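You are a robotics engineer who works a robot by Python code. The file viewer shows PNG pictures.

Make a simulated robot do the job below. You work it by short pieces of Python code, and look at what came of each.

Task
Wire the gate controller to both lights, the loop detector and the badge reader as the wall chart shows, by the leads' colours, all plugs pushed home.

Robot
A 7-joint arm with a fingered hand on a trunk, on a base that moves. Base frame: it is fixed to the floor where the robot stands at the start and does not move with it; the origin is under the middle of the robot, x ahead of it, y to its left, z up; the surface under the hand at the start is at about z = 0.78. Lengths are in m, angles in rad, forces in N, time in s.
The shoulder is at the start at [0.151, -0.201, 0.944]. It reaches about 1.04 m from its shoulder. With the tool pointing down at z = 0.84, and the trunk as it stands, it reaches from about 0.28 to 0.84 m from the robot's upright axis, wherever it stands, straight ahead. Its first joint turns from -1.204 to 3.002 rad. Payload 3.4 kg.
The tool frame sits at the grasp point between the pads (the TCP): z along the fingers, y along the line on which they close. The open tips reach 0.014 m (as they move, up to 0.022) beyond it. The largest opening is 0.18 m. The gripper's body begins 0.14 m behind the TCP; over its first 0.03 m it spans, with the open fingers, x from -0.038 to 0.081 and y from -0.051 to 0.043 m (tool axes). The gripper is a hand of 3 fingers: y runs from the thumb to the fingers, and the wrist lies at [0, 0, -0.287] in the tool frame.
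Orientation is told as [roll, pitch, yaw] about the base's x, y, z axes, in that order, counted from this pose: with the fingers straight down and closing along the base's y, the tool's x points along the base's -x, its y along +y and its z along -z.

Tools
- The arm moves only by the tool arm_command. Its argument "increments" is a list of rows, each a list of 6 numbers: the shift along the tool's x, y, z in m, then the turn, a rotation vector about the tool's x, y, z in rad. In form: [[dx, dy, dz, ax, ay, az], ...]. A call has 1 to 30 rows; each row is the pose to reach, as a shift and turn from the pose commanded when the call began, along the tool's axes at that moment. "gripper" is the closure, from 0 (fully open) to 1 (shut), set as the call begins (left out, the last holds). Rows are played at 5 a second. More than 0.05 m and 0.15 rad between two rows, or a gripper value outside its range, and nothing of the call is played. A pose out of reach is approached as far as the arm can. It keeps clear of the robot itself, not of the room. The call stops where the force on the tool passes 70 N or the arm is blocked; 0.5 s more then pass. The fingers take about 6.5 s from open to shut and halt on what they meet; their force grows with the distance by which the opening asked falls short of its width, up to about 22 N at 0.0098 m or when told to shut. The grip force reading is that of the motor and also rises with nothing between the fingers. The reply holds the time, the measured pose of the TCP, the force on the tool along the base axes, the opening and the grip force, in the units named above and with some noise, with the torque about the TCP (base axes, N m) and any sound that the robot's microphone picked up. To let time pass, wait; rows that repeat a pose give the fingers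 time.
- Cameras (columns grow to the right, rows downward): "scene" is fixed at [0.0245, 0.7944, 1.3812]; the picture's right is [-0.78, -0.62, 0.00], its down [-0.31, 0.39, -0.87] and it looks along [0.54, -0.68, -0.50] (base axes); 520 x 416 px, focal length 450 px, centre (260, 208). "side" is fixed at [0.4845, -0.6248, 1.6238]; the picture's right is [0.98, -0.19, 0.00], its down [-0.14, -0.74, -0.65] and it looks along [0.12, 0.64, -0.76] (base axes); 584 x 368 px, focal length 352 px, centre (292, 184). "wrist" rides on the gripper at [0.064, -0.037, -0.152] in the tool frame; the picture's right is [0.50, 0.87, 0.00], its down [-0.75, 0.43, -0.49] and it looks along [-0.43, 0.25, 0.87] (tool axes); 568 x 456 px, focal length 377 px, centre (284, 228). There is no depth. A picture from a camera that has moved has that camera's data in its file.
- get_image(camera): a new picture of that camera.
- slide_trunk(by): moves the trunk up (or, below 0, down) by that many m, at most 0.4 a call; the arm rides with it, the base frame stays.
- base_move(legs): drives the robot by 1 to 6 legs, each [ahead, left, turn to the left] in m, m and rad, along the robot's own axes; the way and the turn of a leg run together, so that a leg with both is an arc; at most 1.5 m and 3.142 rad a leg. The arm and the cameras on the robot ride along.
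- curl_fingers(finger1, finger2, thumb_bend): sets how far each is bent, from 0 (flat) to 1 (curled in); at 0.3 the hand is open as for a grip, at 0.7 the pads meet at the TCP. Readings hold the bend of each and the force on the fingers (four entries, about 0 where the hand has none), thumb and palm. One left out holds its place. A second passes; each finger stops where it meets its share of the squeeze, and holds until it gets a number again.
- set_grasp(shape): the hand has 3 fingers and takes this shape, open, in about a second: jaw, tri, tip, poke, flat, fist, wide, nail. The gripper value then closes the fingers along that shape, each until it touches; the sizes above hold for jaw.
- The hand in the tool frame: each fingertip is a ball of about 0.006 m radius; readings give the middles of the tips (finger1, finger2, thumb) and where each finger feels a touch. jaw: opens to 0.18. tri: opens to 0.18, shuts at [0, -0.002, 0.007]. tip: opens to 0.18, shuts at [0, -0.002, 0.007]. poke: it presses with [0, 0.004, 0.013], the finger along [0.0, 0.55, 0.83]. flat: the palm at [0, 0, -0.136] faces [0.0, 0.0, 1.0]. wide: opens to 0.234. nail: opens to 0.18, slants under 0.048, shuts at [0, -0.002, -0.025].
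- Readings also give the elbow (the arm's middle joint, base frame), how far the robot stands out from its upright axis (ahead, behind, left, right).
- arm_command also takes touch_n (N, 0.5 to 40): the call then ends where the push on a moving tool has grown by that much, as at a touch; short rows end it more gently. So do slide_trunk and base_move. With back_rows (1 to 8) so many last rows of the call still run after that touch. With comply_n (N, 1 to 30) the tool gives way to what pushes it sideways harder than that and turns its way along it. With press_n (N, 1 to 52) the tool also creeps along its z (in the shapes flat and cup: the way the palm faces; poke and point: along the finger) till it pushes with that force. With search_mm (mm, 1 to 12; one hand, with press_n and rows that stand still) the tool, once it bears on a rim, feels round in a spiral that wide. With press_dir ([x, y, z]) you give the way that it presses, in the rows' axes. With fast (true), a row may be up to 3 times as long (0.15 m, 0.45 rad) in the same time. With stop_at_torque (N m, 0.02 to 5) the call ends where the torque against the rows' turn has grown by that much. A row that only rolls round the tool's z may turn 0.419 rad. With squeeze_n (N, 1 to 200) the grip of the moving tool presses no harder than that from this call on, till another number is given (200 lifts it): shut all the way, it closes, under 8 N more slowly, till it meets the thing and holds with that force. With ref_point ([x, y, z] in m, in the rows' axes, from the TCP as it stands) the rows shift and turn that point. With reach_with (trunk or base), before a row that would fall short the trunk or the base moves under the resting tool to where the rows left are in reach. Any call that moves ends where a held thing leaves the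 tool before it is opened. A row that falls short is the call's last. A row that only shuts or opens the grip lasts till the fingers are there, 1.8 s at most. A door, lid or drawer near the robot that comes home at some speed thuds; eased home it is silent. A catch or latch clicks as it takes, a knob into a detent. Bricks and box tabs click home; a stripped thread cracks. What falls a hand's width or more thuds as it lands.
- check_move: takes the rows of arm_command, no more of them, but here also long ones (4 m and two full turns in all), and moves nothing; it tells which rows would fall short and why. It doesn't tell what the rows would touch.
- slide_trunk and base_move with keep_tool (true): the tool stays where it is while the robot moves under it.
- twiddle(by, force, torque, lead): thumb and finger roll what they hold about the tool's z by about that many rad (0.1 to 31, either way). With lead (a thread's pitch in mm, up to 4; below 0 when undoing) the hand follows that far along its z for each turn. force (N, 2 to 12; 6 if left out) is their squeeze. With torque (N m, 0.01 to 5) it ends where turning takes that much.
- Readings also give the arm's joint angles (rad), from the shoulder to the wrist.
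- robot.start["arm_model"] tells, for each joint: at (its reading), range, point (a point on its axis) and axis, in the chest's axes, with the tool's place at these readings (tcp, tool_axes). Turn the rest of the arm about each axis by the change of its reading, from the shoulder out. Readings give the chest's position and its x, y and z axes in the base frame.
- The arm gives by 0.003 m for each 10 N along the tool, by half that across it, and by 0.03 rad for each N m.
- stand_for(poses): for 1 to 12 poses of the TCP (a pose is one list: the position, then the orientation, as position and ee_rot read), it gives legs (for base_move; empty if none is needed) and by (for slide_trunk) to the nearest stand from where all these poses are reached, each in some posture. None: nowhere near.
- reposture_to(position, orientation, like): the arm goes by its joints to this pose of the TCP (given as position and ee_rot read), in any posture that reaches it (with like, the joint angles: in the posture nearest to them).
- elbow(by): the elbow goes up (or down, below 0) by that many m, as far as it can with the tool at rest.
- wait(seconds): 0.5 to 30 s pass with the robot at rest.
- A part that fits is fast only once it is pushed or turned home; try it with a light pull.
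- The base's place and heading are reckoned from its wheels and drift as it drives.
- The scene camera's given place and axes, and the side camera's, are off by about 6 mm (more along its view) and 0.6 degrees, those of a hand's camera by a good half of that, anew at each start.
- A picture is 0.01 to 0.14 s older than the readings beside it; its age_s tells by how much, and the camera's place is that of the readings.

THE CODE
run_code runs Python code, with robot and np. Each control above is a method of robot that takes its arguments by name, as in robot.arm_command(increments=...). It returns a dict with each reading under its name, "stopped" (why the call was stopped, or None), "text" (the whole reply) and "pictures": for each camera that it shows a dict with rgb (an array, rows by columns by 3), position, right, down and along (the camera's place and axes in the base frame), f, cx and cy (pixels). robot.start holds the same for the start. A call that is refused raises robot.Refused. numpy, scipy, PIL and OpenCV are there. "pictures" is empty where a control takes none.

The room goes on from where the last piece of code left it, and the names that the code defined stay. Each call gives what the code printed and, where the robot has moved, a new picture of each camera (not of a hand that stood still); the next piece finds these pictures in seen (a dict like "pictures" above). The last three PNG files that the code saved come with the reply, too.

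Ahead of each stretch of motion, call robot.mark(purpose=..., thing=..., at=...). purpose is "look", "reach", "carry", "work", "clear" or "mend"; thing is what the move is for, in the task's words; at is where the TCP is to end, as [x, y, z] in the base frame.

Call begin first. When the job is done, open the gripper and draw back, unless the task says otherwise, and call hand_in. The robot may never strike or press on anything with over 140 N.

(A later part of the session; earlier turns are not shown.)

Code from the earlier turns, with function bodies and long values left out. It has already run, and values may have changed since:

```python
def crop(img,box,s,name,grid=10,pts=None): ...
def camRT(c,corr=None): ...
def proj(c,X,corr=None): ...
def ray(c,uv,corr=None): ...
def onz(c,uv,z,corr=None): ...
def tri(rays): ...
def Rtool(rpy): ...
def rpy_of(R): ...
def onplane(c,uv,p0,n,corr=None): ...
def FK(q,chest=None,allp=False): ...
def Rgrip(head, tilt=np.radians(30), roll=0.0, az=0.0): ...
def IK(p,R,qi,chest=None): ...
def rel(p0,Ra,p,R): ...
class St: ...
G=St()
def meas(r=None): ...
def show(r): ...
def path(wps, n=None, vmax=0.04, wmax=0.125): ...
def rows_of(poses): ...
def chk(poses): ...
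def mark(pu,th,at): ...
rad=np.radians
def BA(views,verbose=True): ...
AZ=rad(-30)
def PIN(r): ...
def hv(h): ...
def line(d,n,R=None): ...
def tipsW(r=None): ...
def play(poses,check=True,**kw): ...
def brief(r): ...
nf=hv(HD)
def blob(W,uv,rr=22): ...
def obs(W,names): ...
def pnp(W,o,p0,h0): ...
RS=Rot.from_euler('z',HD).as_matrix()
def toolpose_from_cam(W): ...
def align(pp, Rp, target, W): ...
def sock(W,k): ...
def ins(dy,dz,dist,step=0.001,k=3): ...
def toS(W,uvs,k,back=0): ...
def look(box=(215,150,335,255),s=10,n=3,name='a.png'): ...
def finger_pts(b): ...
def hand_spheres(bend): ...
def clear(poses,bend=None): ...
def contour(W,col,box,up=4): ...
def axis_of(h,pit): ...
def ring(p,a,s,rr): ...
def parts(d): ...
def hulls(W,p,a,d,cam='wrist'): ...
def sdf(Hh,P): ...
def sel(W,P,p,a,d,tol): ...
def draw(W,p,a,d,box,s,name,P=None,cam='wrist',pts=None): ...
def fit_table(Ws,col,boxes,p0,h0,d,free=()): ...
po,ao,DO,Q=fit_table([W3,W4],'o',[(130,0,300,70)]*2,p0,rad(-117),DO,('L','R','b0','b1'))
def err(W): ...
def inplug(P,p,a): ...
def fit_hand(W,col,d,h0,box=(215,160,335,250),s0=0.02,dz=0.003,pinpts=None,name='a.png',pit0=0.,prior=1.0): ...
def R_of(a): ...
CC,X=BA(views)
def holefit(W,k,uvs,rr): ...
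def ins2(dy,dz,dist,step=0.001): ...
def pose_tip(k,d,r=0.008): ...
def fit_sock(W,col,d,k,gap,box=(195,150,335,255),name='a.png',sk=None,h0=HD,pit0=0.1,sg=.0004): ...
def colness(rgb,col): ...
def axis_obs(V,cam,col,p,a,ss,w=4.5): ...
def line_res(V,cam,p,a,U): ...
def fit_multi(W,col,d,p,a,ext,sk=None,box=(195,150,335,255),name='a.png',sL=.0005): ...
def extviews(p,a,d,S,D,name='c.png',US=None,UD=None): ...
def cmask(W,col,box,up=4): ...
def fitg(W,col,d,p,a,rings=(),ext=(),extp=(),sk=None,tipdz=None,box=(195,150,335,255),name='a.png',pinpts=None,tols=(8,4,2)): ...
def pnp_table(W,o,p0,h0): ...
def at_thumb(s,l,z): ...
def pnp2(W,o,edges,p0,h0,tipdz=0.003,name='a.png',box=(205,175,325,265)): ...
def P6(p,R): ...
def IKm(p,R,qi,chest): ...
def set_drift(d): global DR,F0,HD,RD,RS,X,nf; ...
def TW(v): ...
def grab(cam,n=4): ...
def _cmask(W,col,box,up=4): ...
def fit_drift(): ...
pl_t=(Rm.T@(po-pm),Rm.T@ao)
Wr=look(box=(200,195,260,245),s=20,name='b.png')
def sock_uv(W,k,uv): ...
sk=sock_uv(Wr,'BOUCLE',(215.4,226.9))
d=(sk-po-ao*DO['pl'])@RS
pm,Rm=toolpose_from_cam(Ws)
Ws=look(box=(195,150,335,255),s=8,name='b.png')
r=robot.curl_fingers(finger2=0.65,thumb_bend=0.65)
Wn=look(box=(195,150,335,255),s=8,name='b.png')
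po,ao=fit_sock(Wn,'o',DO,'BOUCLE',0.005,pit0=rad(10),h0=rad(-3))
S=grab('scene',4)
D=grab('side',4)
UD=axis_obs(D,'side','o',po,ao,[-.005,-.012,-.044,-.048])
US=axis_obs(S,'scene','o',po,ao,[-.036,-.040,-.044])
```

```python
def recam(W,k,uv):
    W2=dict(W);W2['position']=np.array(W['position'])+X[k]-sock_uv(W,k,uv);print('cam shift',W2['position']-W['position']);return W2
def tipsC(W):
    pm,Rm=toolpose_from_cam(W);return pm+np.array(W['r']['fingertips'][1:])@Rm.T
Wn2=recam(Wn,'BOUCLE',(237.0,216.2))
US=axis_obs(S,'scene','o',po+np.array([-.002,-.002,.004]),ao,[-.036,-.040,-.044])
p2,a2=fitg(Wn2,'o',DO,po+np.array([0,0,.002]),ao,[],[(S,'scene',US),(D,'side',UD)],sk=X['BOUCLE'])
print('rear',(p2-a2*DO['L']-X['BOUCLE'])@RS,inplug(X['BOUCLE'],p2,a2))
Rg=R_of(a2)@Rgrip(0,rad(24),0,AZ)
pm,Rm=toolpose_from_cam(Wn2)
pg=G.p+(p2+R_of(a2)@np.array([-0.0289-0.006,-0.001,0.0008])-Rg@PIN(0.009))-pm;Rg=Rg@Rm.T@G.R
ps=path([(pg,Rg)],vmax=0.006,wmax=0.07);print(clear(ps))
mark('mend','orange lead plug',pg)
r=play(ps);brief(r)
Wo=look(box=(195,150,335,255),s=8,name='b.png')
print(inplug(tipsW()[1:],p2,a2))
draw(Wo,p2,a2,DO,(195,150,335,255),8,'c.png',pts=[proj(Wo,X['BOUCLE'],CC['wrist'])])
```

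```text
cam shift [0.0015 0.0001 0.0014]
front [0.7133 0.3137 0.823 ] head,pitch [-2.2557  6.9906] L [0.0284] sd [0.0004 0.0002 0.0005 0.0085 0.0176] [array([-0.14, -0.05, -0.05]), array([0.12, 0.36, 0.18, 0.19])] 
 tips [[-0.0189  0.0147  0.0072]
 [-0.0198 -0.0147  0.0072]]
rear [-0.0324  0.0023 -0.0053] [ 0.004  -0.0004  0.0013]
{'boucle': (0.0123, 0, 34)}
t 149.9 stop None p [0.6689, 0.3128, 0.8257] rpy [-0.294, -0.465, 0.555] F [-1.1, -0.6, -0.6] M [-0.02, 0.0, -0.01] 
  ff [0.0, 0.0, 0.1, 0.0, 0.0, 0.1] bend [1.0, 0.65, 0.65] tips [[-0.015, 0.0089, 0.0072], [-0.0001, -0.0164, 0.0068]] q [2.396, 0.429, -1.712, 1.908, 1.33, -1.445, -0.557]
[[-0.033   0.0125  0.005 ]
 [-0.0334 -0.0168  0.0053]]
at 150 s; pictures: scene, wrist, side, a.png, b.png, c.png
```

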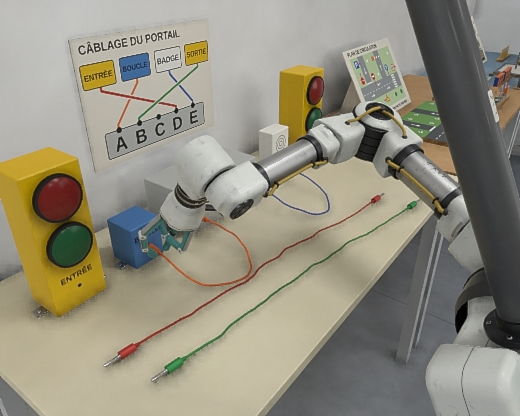

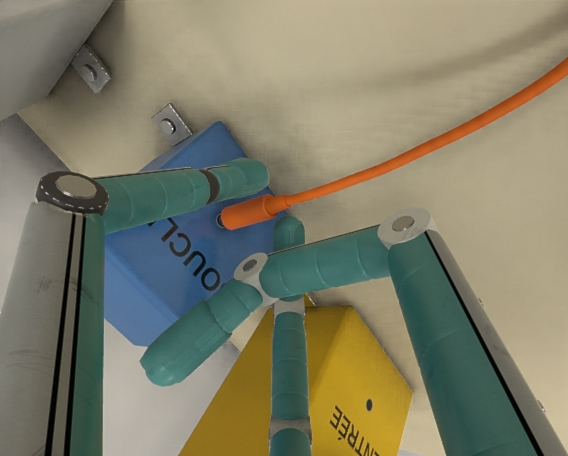

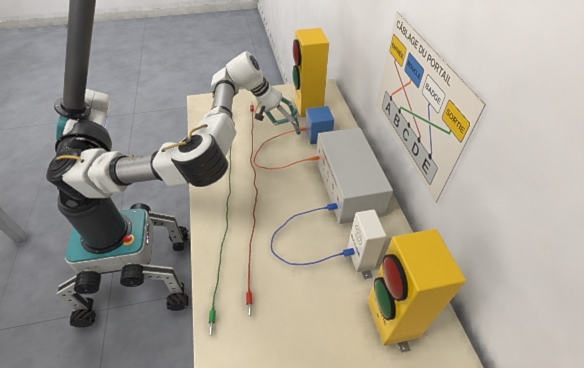

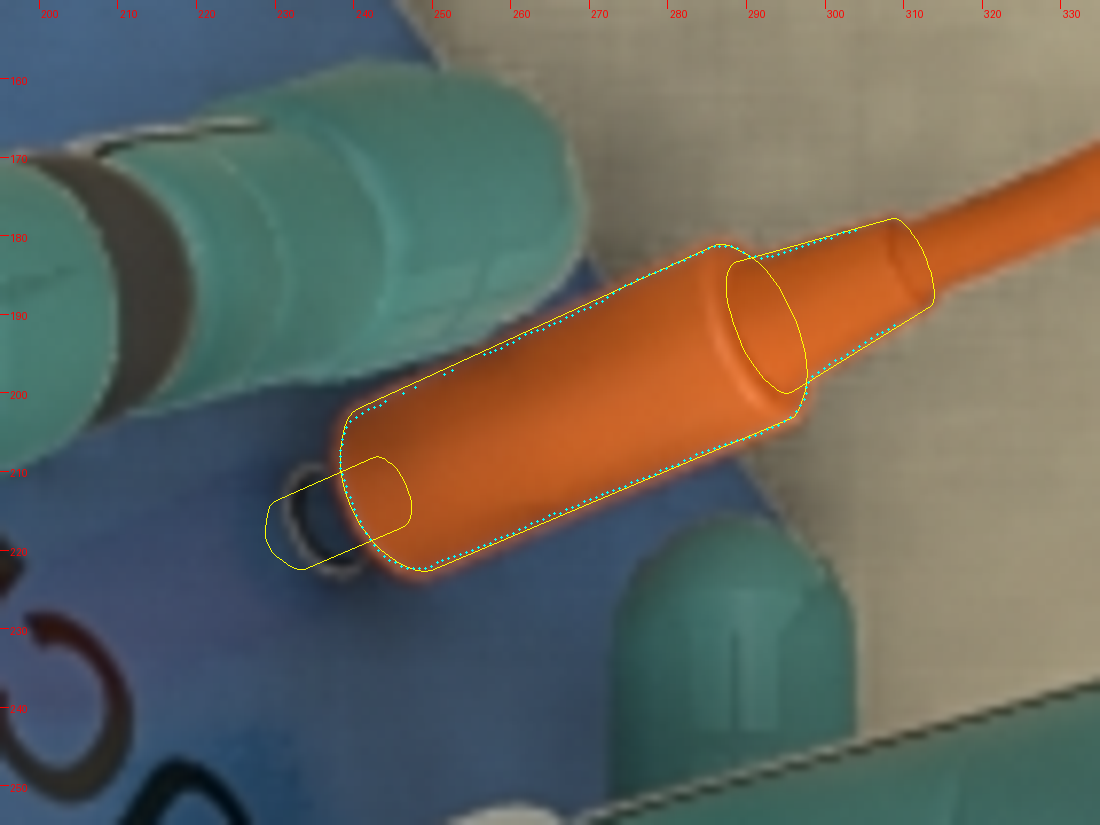

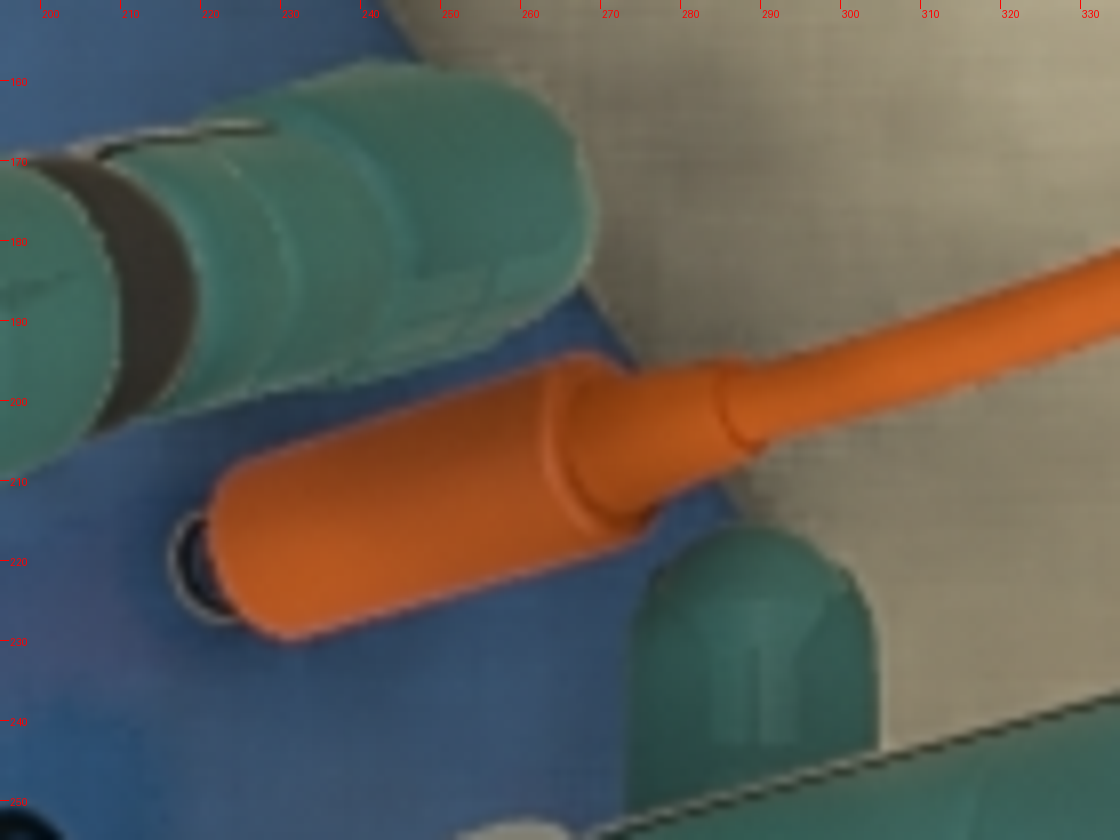

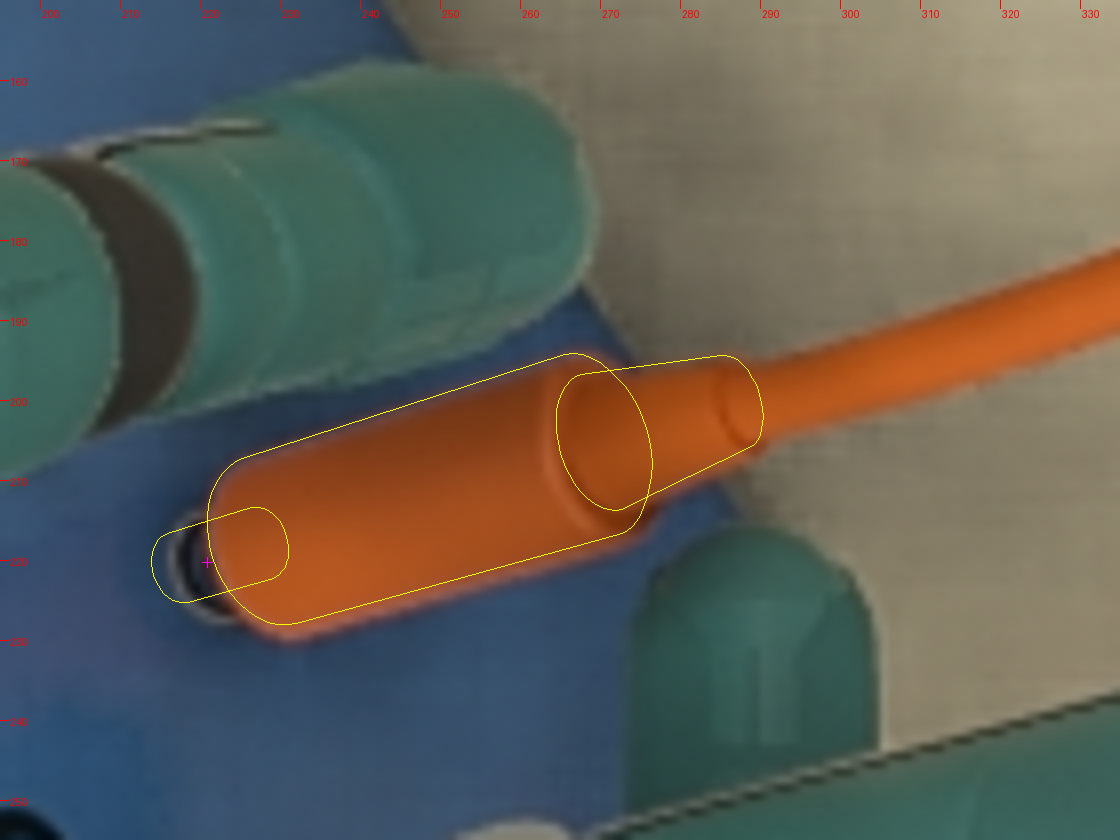

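```python
import inspect
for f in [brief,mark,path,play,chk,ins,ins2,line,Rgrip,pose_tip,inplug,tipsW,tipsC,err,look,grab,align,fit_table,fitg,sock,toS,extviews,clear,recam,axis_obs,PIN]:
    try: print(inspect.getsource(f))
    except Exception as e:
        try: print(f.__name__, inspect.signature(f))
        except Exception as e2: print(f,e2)
W=look()
```

```text
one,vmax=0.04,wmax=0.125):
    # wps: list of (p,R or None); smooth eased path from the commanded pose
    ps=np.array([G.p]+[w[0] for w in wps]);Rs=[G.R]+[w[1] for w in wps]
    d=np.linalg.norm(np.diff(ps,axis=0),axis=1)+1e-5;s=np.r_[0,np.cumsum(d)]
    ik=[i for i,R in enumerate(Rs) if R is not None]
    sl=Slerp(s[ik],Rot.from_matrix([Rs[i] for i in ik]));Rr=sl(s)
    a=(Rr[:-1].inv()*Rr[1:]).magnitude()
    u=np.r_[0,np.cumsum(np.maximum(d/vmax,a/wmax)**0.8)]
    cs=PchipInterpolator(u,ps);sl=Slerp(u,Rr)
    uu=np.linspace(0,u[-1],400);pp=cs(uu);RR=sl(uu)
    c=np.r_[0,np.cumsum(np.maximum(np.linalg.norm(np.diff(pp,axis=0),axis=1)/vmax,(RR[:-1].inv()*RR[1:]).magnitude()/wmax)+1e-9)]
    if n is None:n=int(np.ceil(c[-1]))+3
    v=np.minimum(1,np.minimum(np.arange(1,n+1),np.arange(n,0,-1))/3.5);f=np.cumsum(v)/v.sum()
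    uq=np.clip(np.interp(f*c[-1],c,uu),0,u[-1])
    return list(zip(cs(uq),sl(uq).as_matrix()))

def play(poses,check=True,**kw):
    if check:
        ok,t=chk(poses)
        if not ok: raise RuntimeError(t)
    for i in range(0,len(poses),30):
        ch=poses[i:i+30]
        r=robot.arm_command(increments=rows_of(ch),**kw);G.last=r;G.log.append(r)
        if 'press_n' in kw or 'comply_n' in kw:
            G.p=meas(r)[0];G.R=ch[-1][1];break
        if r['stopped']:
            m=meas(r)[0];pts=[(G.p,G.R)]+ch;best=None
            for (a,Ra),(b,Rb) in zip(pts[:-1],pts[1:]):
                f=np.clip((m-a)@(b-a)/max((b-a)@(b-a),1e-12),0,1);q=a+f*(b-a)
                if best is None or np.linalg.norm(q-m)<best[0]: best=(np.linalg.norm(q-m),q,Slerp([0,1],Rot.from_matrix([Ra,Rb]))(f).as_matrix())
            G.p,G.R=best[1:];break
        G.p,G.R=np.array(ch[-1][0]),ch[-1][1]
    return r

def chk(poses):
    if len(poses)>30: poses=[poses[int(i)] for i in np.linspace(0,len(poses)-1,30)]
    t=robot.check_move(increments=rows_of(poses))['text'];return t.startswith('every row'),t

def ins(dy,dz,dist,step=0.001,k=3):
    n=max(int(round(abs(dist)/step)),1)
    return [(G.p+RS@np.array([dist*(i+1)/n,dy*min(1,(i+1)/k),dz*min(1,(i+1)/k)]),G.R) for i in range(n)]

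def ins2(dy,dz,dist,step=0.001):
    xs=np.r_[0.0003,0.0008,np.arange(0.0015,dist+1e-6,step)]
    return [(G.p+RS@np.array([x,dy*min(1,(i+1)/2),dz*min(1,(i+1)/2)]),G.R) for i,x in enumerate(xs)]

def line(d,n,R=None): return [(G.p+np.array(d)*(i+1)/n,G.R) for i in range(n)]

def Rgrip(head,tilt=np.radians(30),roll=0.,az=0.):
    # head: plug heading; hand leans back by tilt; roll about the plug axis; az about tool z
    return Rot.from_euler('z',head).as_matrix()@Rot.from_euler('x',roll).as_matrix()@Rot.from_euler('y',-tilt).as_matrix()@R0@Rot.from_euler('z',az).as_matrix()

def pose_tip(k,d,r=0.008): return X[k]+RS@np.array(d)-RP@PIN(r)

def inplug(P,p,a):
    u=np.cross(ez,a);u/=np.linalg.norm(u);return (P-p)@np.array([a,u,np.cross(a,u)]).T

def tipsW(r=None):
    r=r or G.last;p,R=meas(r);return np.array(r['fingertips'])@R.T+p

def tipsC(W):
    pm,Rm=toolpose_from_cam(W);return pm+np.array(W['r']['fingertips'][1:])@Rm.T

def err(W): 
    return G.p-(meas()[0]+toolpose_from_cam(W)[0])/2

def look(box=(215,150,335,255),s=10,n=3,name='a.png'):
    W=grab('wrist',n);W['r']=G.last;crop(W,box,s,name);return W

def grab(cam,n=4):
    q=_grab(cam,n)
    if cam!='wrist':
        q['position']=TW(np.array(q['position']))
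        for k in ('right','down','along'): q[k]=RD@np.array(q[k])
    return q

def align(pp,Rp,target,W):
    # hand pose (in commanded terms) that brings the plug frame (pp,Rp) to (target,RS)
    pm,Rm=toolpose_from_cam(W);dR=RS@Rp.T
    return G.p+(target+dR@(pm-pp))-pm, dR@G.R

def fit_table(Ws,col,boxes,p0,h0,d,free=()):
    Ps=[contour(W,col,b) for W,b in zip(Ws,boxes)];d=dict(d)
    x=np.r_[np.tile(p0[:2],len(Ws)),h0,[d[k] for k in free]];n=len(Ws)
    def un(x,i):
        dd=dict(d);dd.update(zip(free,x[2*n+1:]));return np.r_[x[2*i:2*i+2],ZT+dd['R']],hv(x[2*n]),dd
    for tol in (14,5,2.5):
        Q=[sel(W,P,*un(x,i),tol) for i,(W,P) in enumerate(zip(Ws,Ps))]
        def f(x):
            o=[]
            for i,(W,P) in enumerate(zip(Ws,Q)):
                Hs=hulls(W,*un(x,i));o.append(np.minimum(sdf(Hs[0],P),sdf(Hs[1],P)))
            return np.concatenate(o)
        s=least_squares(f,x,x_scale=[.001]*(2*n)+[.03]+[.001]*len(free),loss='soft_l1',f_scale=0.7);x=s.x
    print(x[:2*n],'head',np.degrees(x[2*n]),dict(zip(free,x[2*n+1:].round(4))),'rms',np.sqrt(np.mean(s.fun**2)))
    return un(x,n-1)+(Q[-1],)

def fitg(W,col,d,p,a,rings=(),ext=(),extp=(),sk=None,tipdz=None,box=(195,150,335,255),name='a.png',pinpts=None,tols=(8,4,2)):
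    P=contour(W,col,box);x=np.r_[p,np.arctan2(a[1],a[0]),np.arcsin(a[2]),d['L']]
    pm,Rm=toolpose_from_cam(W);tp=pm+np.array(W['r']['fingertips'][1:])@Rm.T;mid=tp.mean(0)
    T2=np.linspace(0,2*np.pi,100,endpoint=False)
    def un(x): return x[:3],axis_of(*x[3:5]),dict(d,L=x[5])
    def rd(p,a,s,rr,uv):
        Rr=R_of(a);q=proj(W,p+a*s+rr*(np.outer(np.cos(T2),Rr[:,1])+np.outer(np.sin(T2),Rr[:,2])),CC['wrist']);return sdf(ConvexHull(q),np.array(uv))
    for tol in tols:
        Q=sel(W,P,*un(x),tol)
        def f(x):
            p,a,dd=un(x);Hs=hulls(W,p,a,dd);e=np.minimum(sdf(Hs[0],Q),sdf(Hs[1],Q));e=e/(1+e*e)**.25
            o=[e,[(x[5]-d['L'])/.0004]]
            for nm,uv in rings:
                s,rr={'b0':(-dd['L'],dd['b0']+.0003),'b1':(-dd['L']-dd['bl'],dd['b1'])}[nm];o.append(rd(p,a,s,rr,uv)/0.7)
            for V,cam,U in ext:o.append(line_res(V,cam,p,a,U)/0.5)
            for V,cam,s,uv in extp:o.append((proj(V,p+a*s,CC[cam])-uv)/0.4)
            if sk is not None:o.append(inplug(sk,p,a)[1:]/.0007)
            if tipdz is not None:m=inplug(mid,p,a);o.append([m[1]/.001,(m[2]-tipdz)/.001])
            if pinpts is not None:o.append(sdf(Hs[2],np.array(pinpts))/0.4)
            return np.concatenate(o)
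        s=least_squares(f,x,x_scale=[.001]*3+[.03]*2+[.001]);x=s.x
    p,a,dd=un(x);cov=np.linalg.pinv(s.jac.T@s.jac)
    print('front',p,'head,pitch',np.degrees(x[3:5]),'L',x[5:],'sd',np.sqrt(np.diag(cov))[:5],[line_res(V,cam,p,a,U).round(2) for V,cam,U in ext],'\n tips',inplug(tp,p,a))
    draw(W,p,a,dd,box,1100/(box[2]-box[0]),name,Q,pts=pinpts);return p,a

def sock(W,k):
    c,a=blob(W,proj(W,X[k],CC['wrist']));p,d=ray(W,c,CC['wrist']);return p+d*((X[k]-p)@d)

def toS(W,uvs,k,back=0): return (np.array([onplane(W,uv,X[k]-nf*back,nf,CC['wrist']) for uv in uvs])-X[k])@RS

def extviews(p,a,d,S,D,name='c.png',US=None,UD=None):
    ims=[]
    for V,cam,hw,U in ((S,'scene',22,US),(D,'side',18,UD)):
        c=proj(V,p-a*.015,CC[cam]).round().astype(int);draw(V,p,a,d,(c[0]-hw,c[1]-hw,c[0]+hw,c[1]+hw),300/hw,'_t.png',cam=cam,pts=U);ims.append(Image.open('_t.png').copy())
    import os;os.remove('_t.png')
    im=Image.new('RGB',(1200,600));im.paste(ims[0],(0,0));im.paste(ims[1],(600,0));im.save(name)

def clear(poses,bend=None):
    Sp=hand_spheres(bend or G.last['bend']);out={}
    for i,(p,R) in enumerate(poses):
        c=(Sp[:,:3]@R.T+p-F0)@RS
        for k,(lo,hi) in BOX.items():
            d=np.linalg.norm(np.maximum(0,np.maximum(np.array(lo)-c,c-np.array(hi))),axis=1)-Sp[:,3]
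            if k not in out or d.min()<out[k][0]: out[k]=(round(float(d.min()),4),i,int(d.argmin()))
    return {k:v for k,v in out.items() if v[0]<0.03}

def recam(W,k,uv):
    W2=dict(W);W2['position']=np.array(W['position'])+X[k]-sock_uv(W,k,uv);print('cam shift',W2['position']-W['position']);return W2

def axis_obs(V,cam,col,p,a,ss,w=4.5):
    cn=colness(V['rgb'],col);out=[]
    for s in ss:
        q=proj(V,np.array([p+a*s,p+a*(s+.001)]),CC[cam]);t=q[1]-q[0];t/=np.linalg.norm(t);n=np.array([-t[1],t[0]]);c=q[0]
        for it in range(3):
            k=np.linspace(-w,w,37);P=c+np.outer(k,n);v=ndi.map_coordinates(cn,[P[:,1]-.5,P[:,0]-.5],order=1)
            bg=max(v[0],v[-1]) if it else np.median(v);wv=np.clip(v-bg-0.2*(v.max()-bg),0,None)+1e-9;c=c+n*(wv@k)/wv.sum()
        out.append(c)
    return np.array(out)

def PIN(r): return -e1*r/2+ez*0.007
at 150 s; pictures: a.png
```

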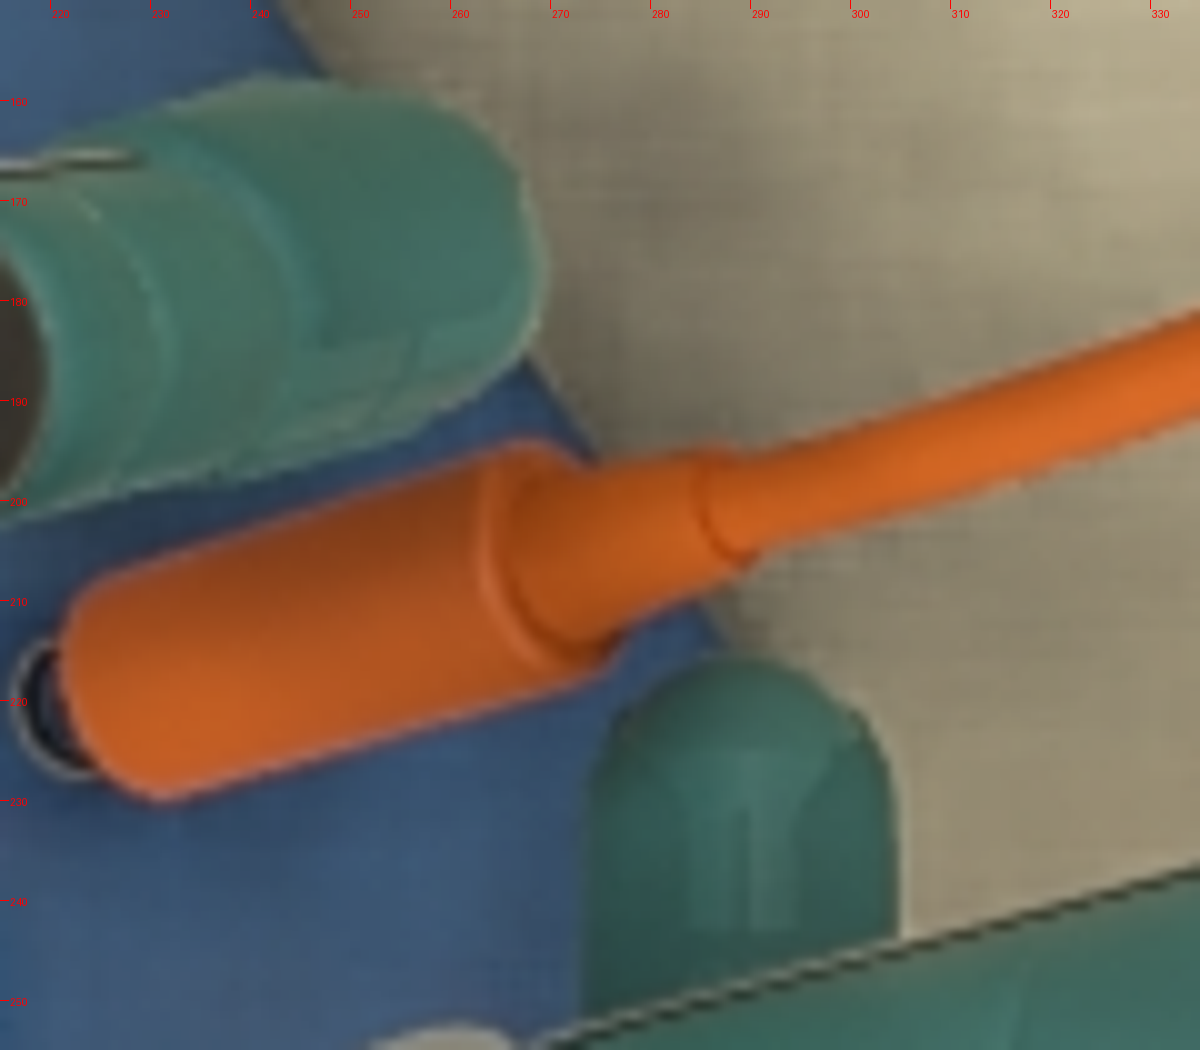

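```python
mark('mend','orange plug at the loop detector',G.p)
r=robot.curl_fingers(finger2=0.712,thumb_bend=0.707);G.last=r;brief(r)
W=look(box=(200,150,335,255),s=9)
print((tipsW()[1:]-X['BOUCLE'])@RS,(tipsC(W)-X['BOUCLE'])@RS, np.linalg.norm(np.diff(tipsW()[1:],axis=0)))
```

```text
t 151.1 stop None p [0.6694, 0.3129, 0.8261] rpy [-0.294, -0.466, 0.555] F [2.6, 0.7, 2.0] M [0.01, 0.0, 0.0] 
  ff [0.0, 8.3, 0.0, 0.0, 7.0, 0.0] bend [1.0, 0.69, 0.7] tips [[-0.0065, 0.0051, 0.0083], [0.0003, -0.0076, 0.0077]] q [2.396, 0.429, -1.712, 1.906, 1.33, -1.445, -0.559]
   mean force : [0.76, 0.27, 1.19]
   touch : [None, [-0.0037, 0.0015, 0.0095], [-0.0017, -0.0046, 0.0093]]
[[-0.0404  0.008  -0.0041]
 [-0.0411 -0.0064 -0.0034]] [[-0.0407  0.0089 -0.0048]
 [-0.0415 -0.0054 -0.0041]] 0.014418391033676392
at 151 s; pictures: scene, wrist, side, a.png
```

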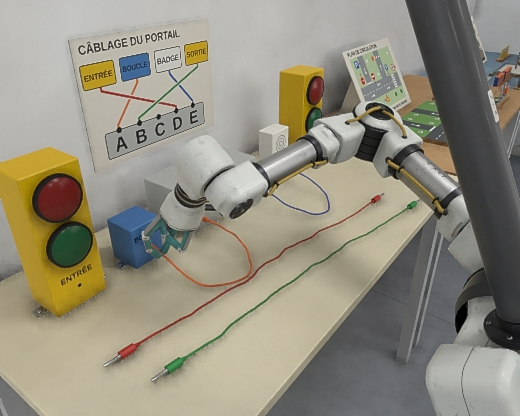

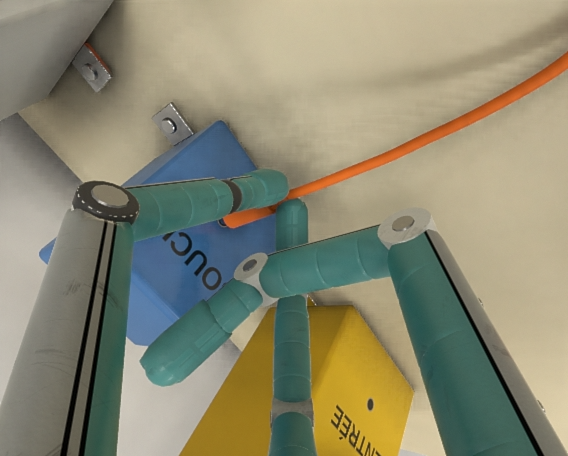

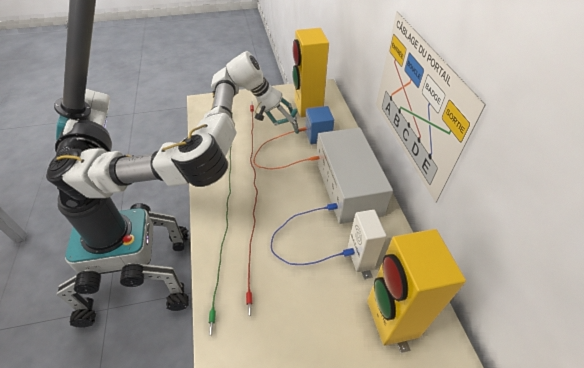

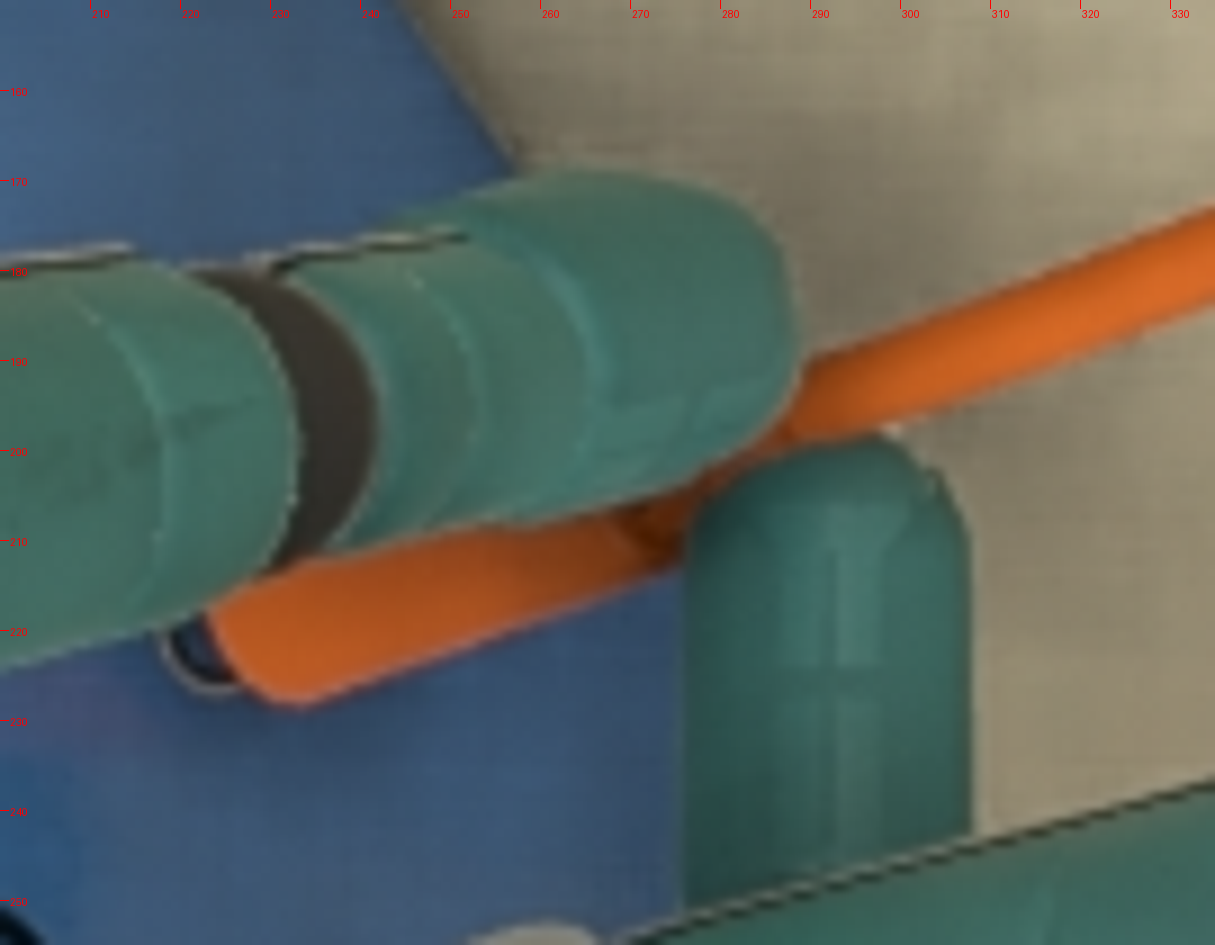

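```python
mark('work','orange plug into the loop detector',G.p+RS@np.array([.011,0,.0053]))
r=robot.curl_fingers(finger2=0.718,thumb_bend=0.713);G.last=r;brief(r)
ps=[(G.p+RS@np.array(d),G.R) for d in [(0.0003,0,.002),(0.0008,0,.004),(0.0015,0,.005),(0.0025,0,.0053),(0.0035,0,.0053),(0.0045,0,.0053),(0.0055,0,.0053)]]
r=play(ps,touch_n=10);brief(r)
W=look(box=(200,150,335,255),s=9)
print((tipsW()[1:]-X['BOUCLE'])@RS,(tipsC(W)-X['BOUCLE'])@RS, np.linalg.norm(np.diff(tipsW()[1:],axis=0)))
```

```text
t 152.0 stop None p [0.6693, 0.3125, 0.8252] rpy [-0.294, -0.465, 0.555] F [3.0, 0.6, 1.7] M [0.02, -0.04, 0.01] 
  ff [0.0, 8.3, 0.0, 0.0, 7.3, 0.0] bend [1.0, 0.69, 0.71] tips [[-0.0072, 0.006, 0.0071], [-0.0003, -0.0055, 0.006]] q [2.396, 0.431, -1.712, 1.908, 1.328, -1.445, -0.557]
   mean force : [2.73, -0.14, 1.67]
   touch : [None, [-0.0053, 0.0023, 0.0098], [-0.0026, -0.0021, 0.0081]]
t 153.7 stop None p [0.6698, 0.3125, 0.829] rpy [-0.294, -0.461, 0.556] F [-5.9, -0.6, 0.3] M [-0.01, 0.03, -0.02] 
  ff [0.0, 7.7, 0.0, 0.0, 7.0, 0.1] bend [1.0, 0.69, 0.72] tips [[-0.0059, 0.0071, 0.0075], [0.0, -0.0045, 0.0059]] q [2.398, 0.424, -1.703, 1.888, 1.34, -1.449, -0.576]
   touch : [None, [-0.0042, 0.0038, 0.0084], [-0.001, -0.0014, 0.0084]]
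[[-0.0416  0.0091 -0.0014]
 [-0.0426 -0.0039  0.0004]] [[-0.0397  0.0111 -0.0012]
 [-0.0407 -0.0019  0.0006]] 0.013112208052040638
at 154 s; pictures: scene, wrist, side, a.png
```

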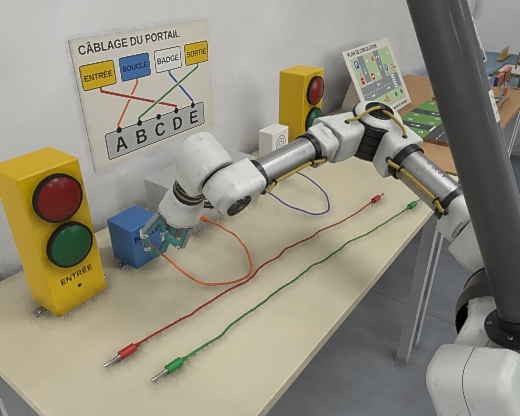

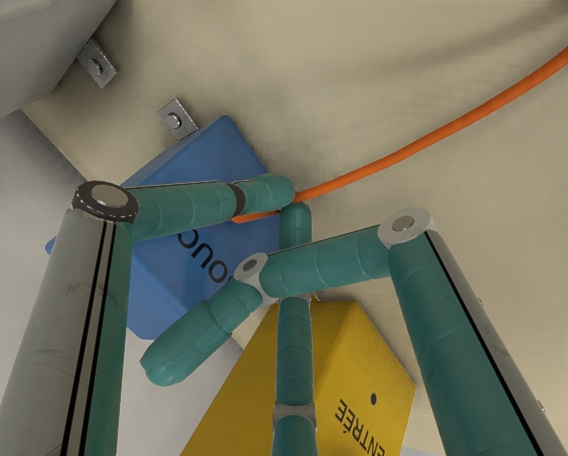

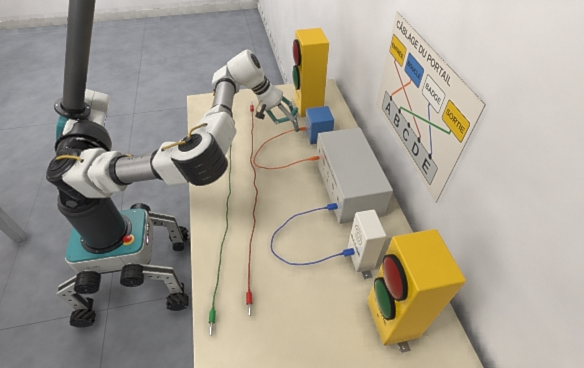

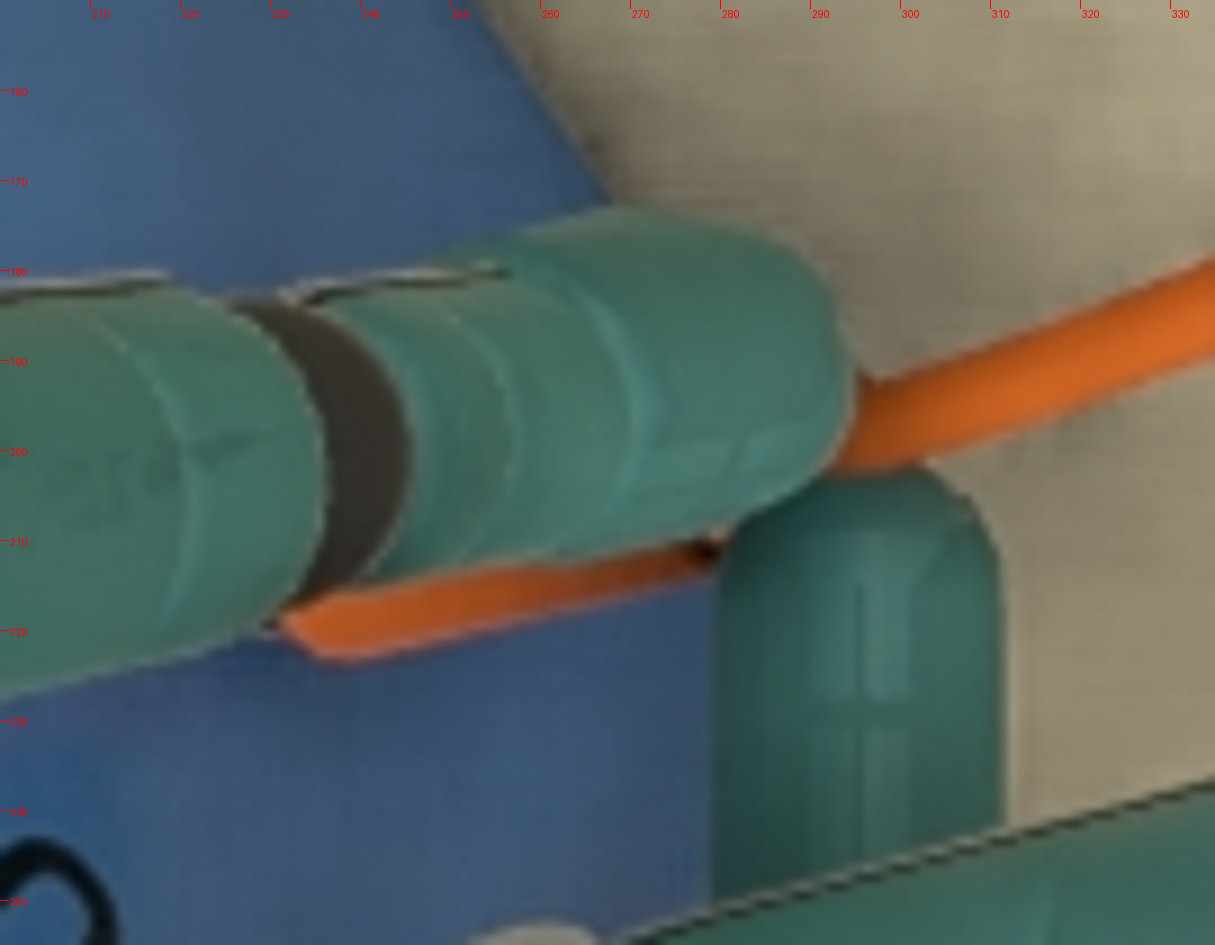

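```python
r=play(ins2(-0.0028,0.0008,0.0065),touch_n=10);brief(r)
W=look(box=(200,150,335,255),s=9)
print((tipsW()[1:]-X['BOUCLE'])@RS,(tipsC(W)-X['BOUCLE'])@RS, np.linalg.norm(np.diff(tipsW()[1:],axis=0)))
```

```text
t 155.4 stop stopped in row 5: the held thing left the tool; the commanded pose is now the measured one p [0.6716, 0.314, 0.8301] rpy [-0.288, -0.457, 0.558] F [-9.1, 1.1, 0.7] M [0.02, 0.07, 0.0] 
  ff [0.0, 0.0, 0.0, 0.1, 10.3, 0.0] bend [1.0, 0.7, 0.7] tips [[-0.0062, 0.0036, 0.0072], [0.0008, -0.0047, 0.0084]] q [2.398, 0.428, -1.698, 1.885, 1.347, -1.45, -0.585]
   touch : [None, None, [-0.003, -0.0063, 0.0147]]
   stopped in row 5 : the held thing left the tool; the commanded pose is now the measured one
[[-0.0385  0.0076  0.001 ]
 [-0.0401 -0.003  -0.001 ]] [[-0.0385  0.007   0.0018]
 [-0.0401 -0.0036 -0.0002]] 0.010923827168167763
at 156 s; pictures: scene, wrist, side, a.png
```

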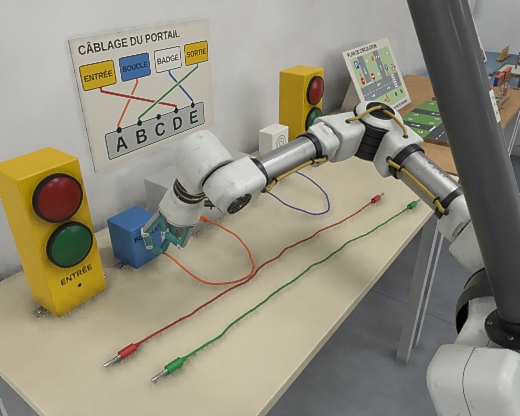

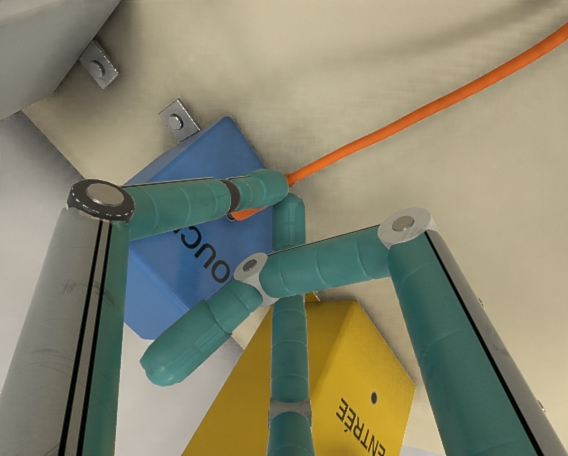

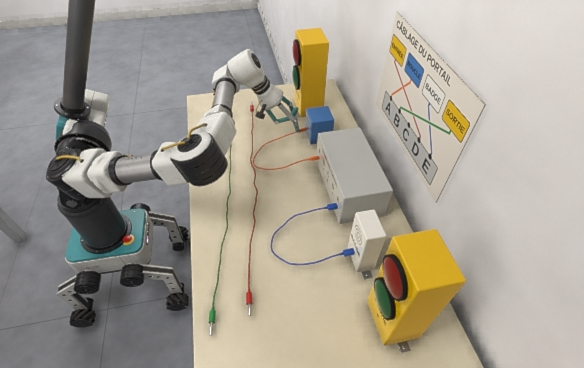

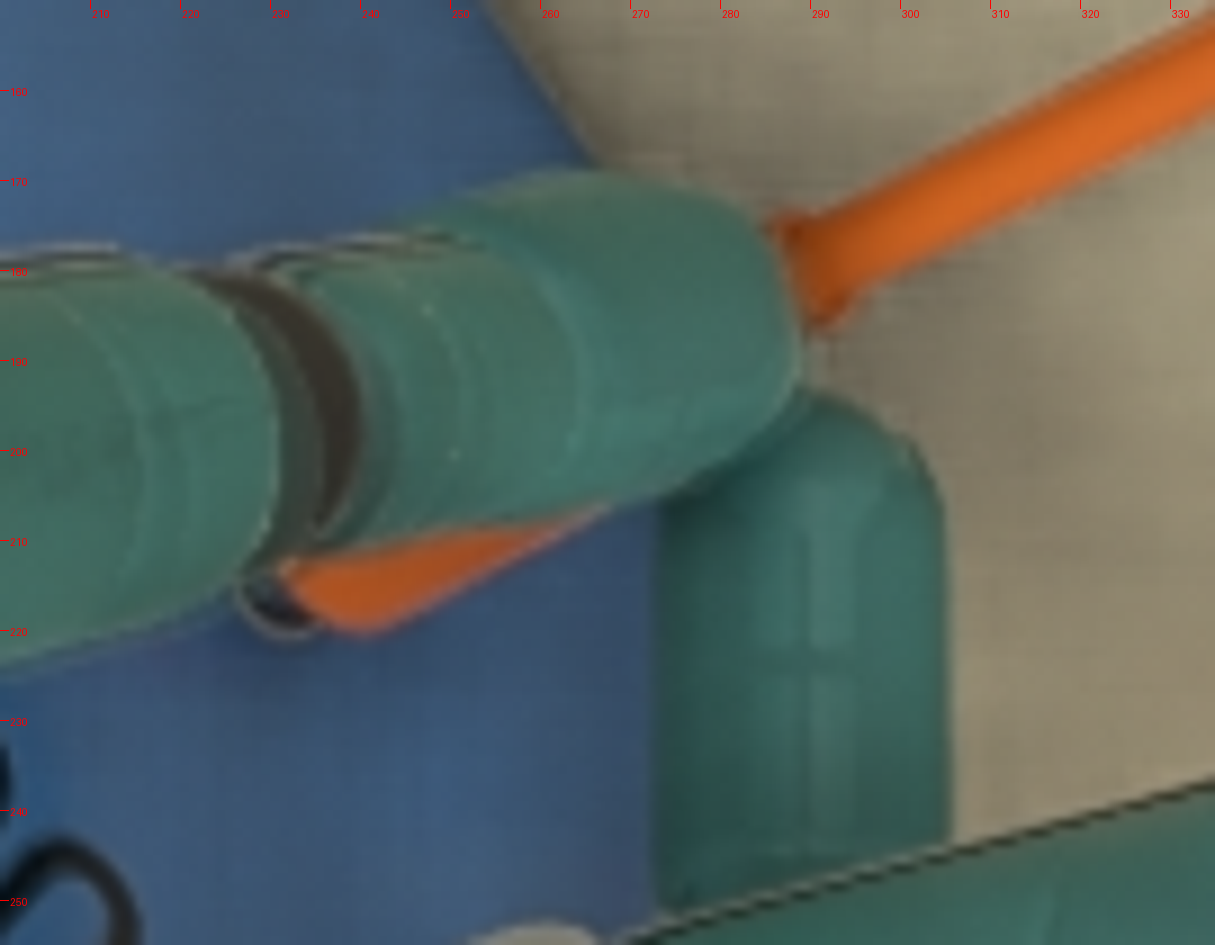

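```python
G.p,G.R=meas()
W=look(box=(200,150,335,255),s=9)
S=grab('scene',8);D=grab('side',8)
crop(D,(285,105,330,150),22,'b.png',grid=5)
crop(S,(125,215,195,280),15,'c.png',grid=5)
p,R=meas();print((p+R@np.array(G.last['touch'][2])-X['BOUCLE'])@RS)
print(proj(W,X['BOUCLE'],CC['wrist']),proj(D,X['BOUCLE'],CC['side']),proj(S,X['BOUCLE'],CC['scene']))
```

```text
[-0.0333 -0.0029 -0.0043]
[230.4499 213.4263] [308.1687 127.9359] [148.7459 244.534 ]
at 156 s; pictures: a.png, b.png, c.png
```

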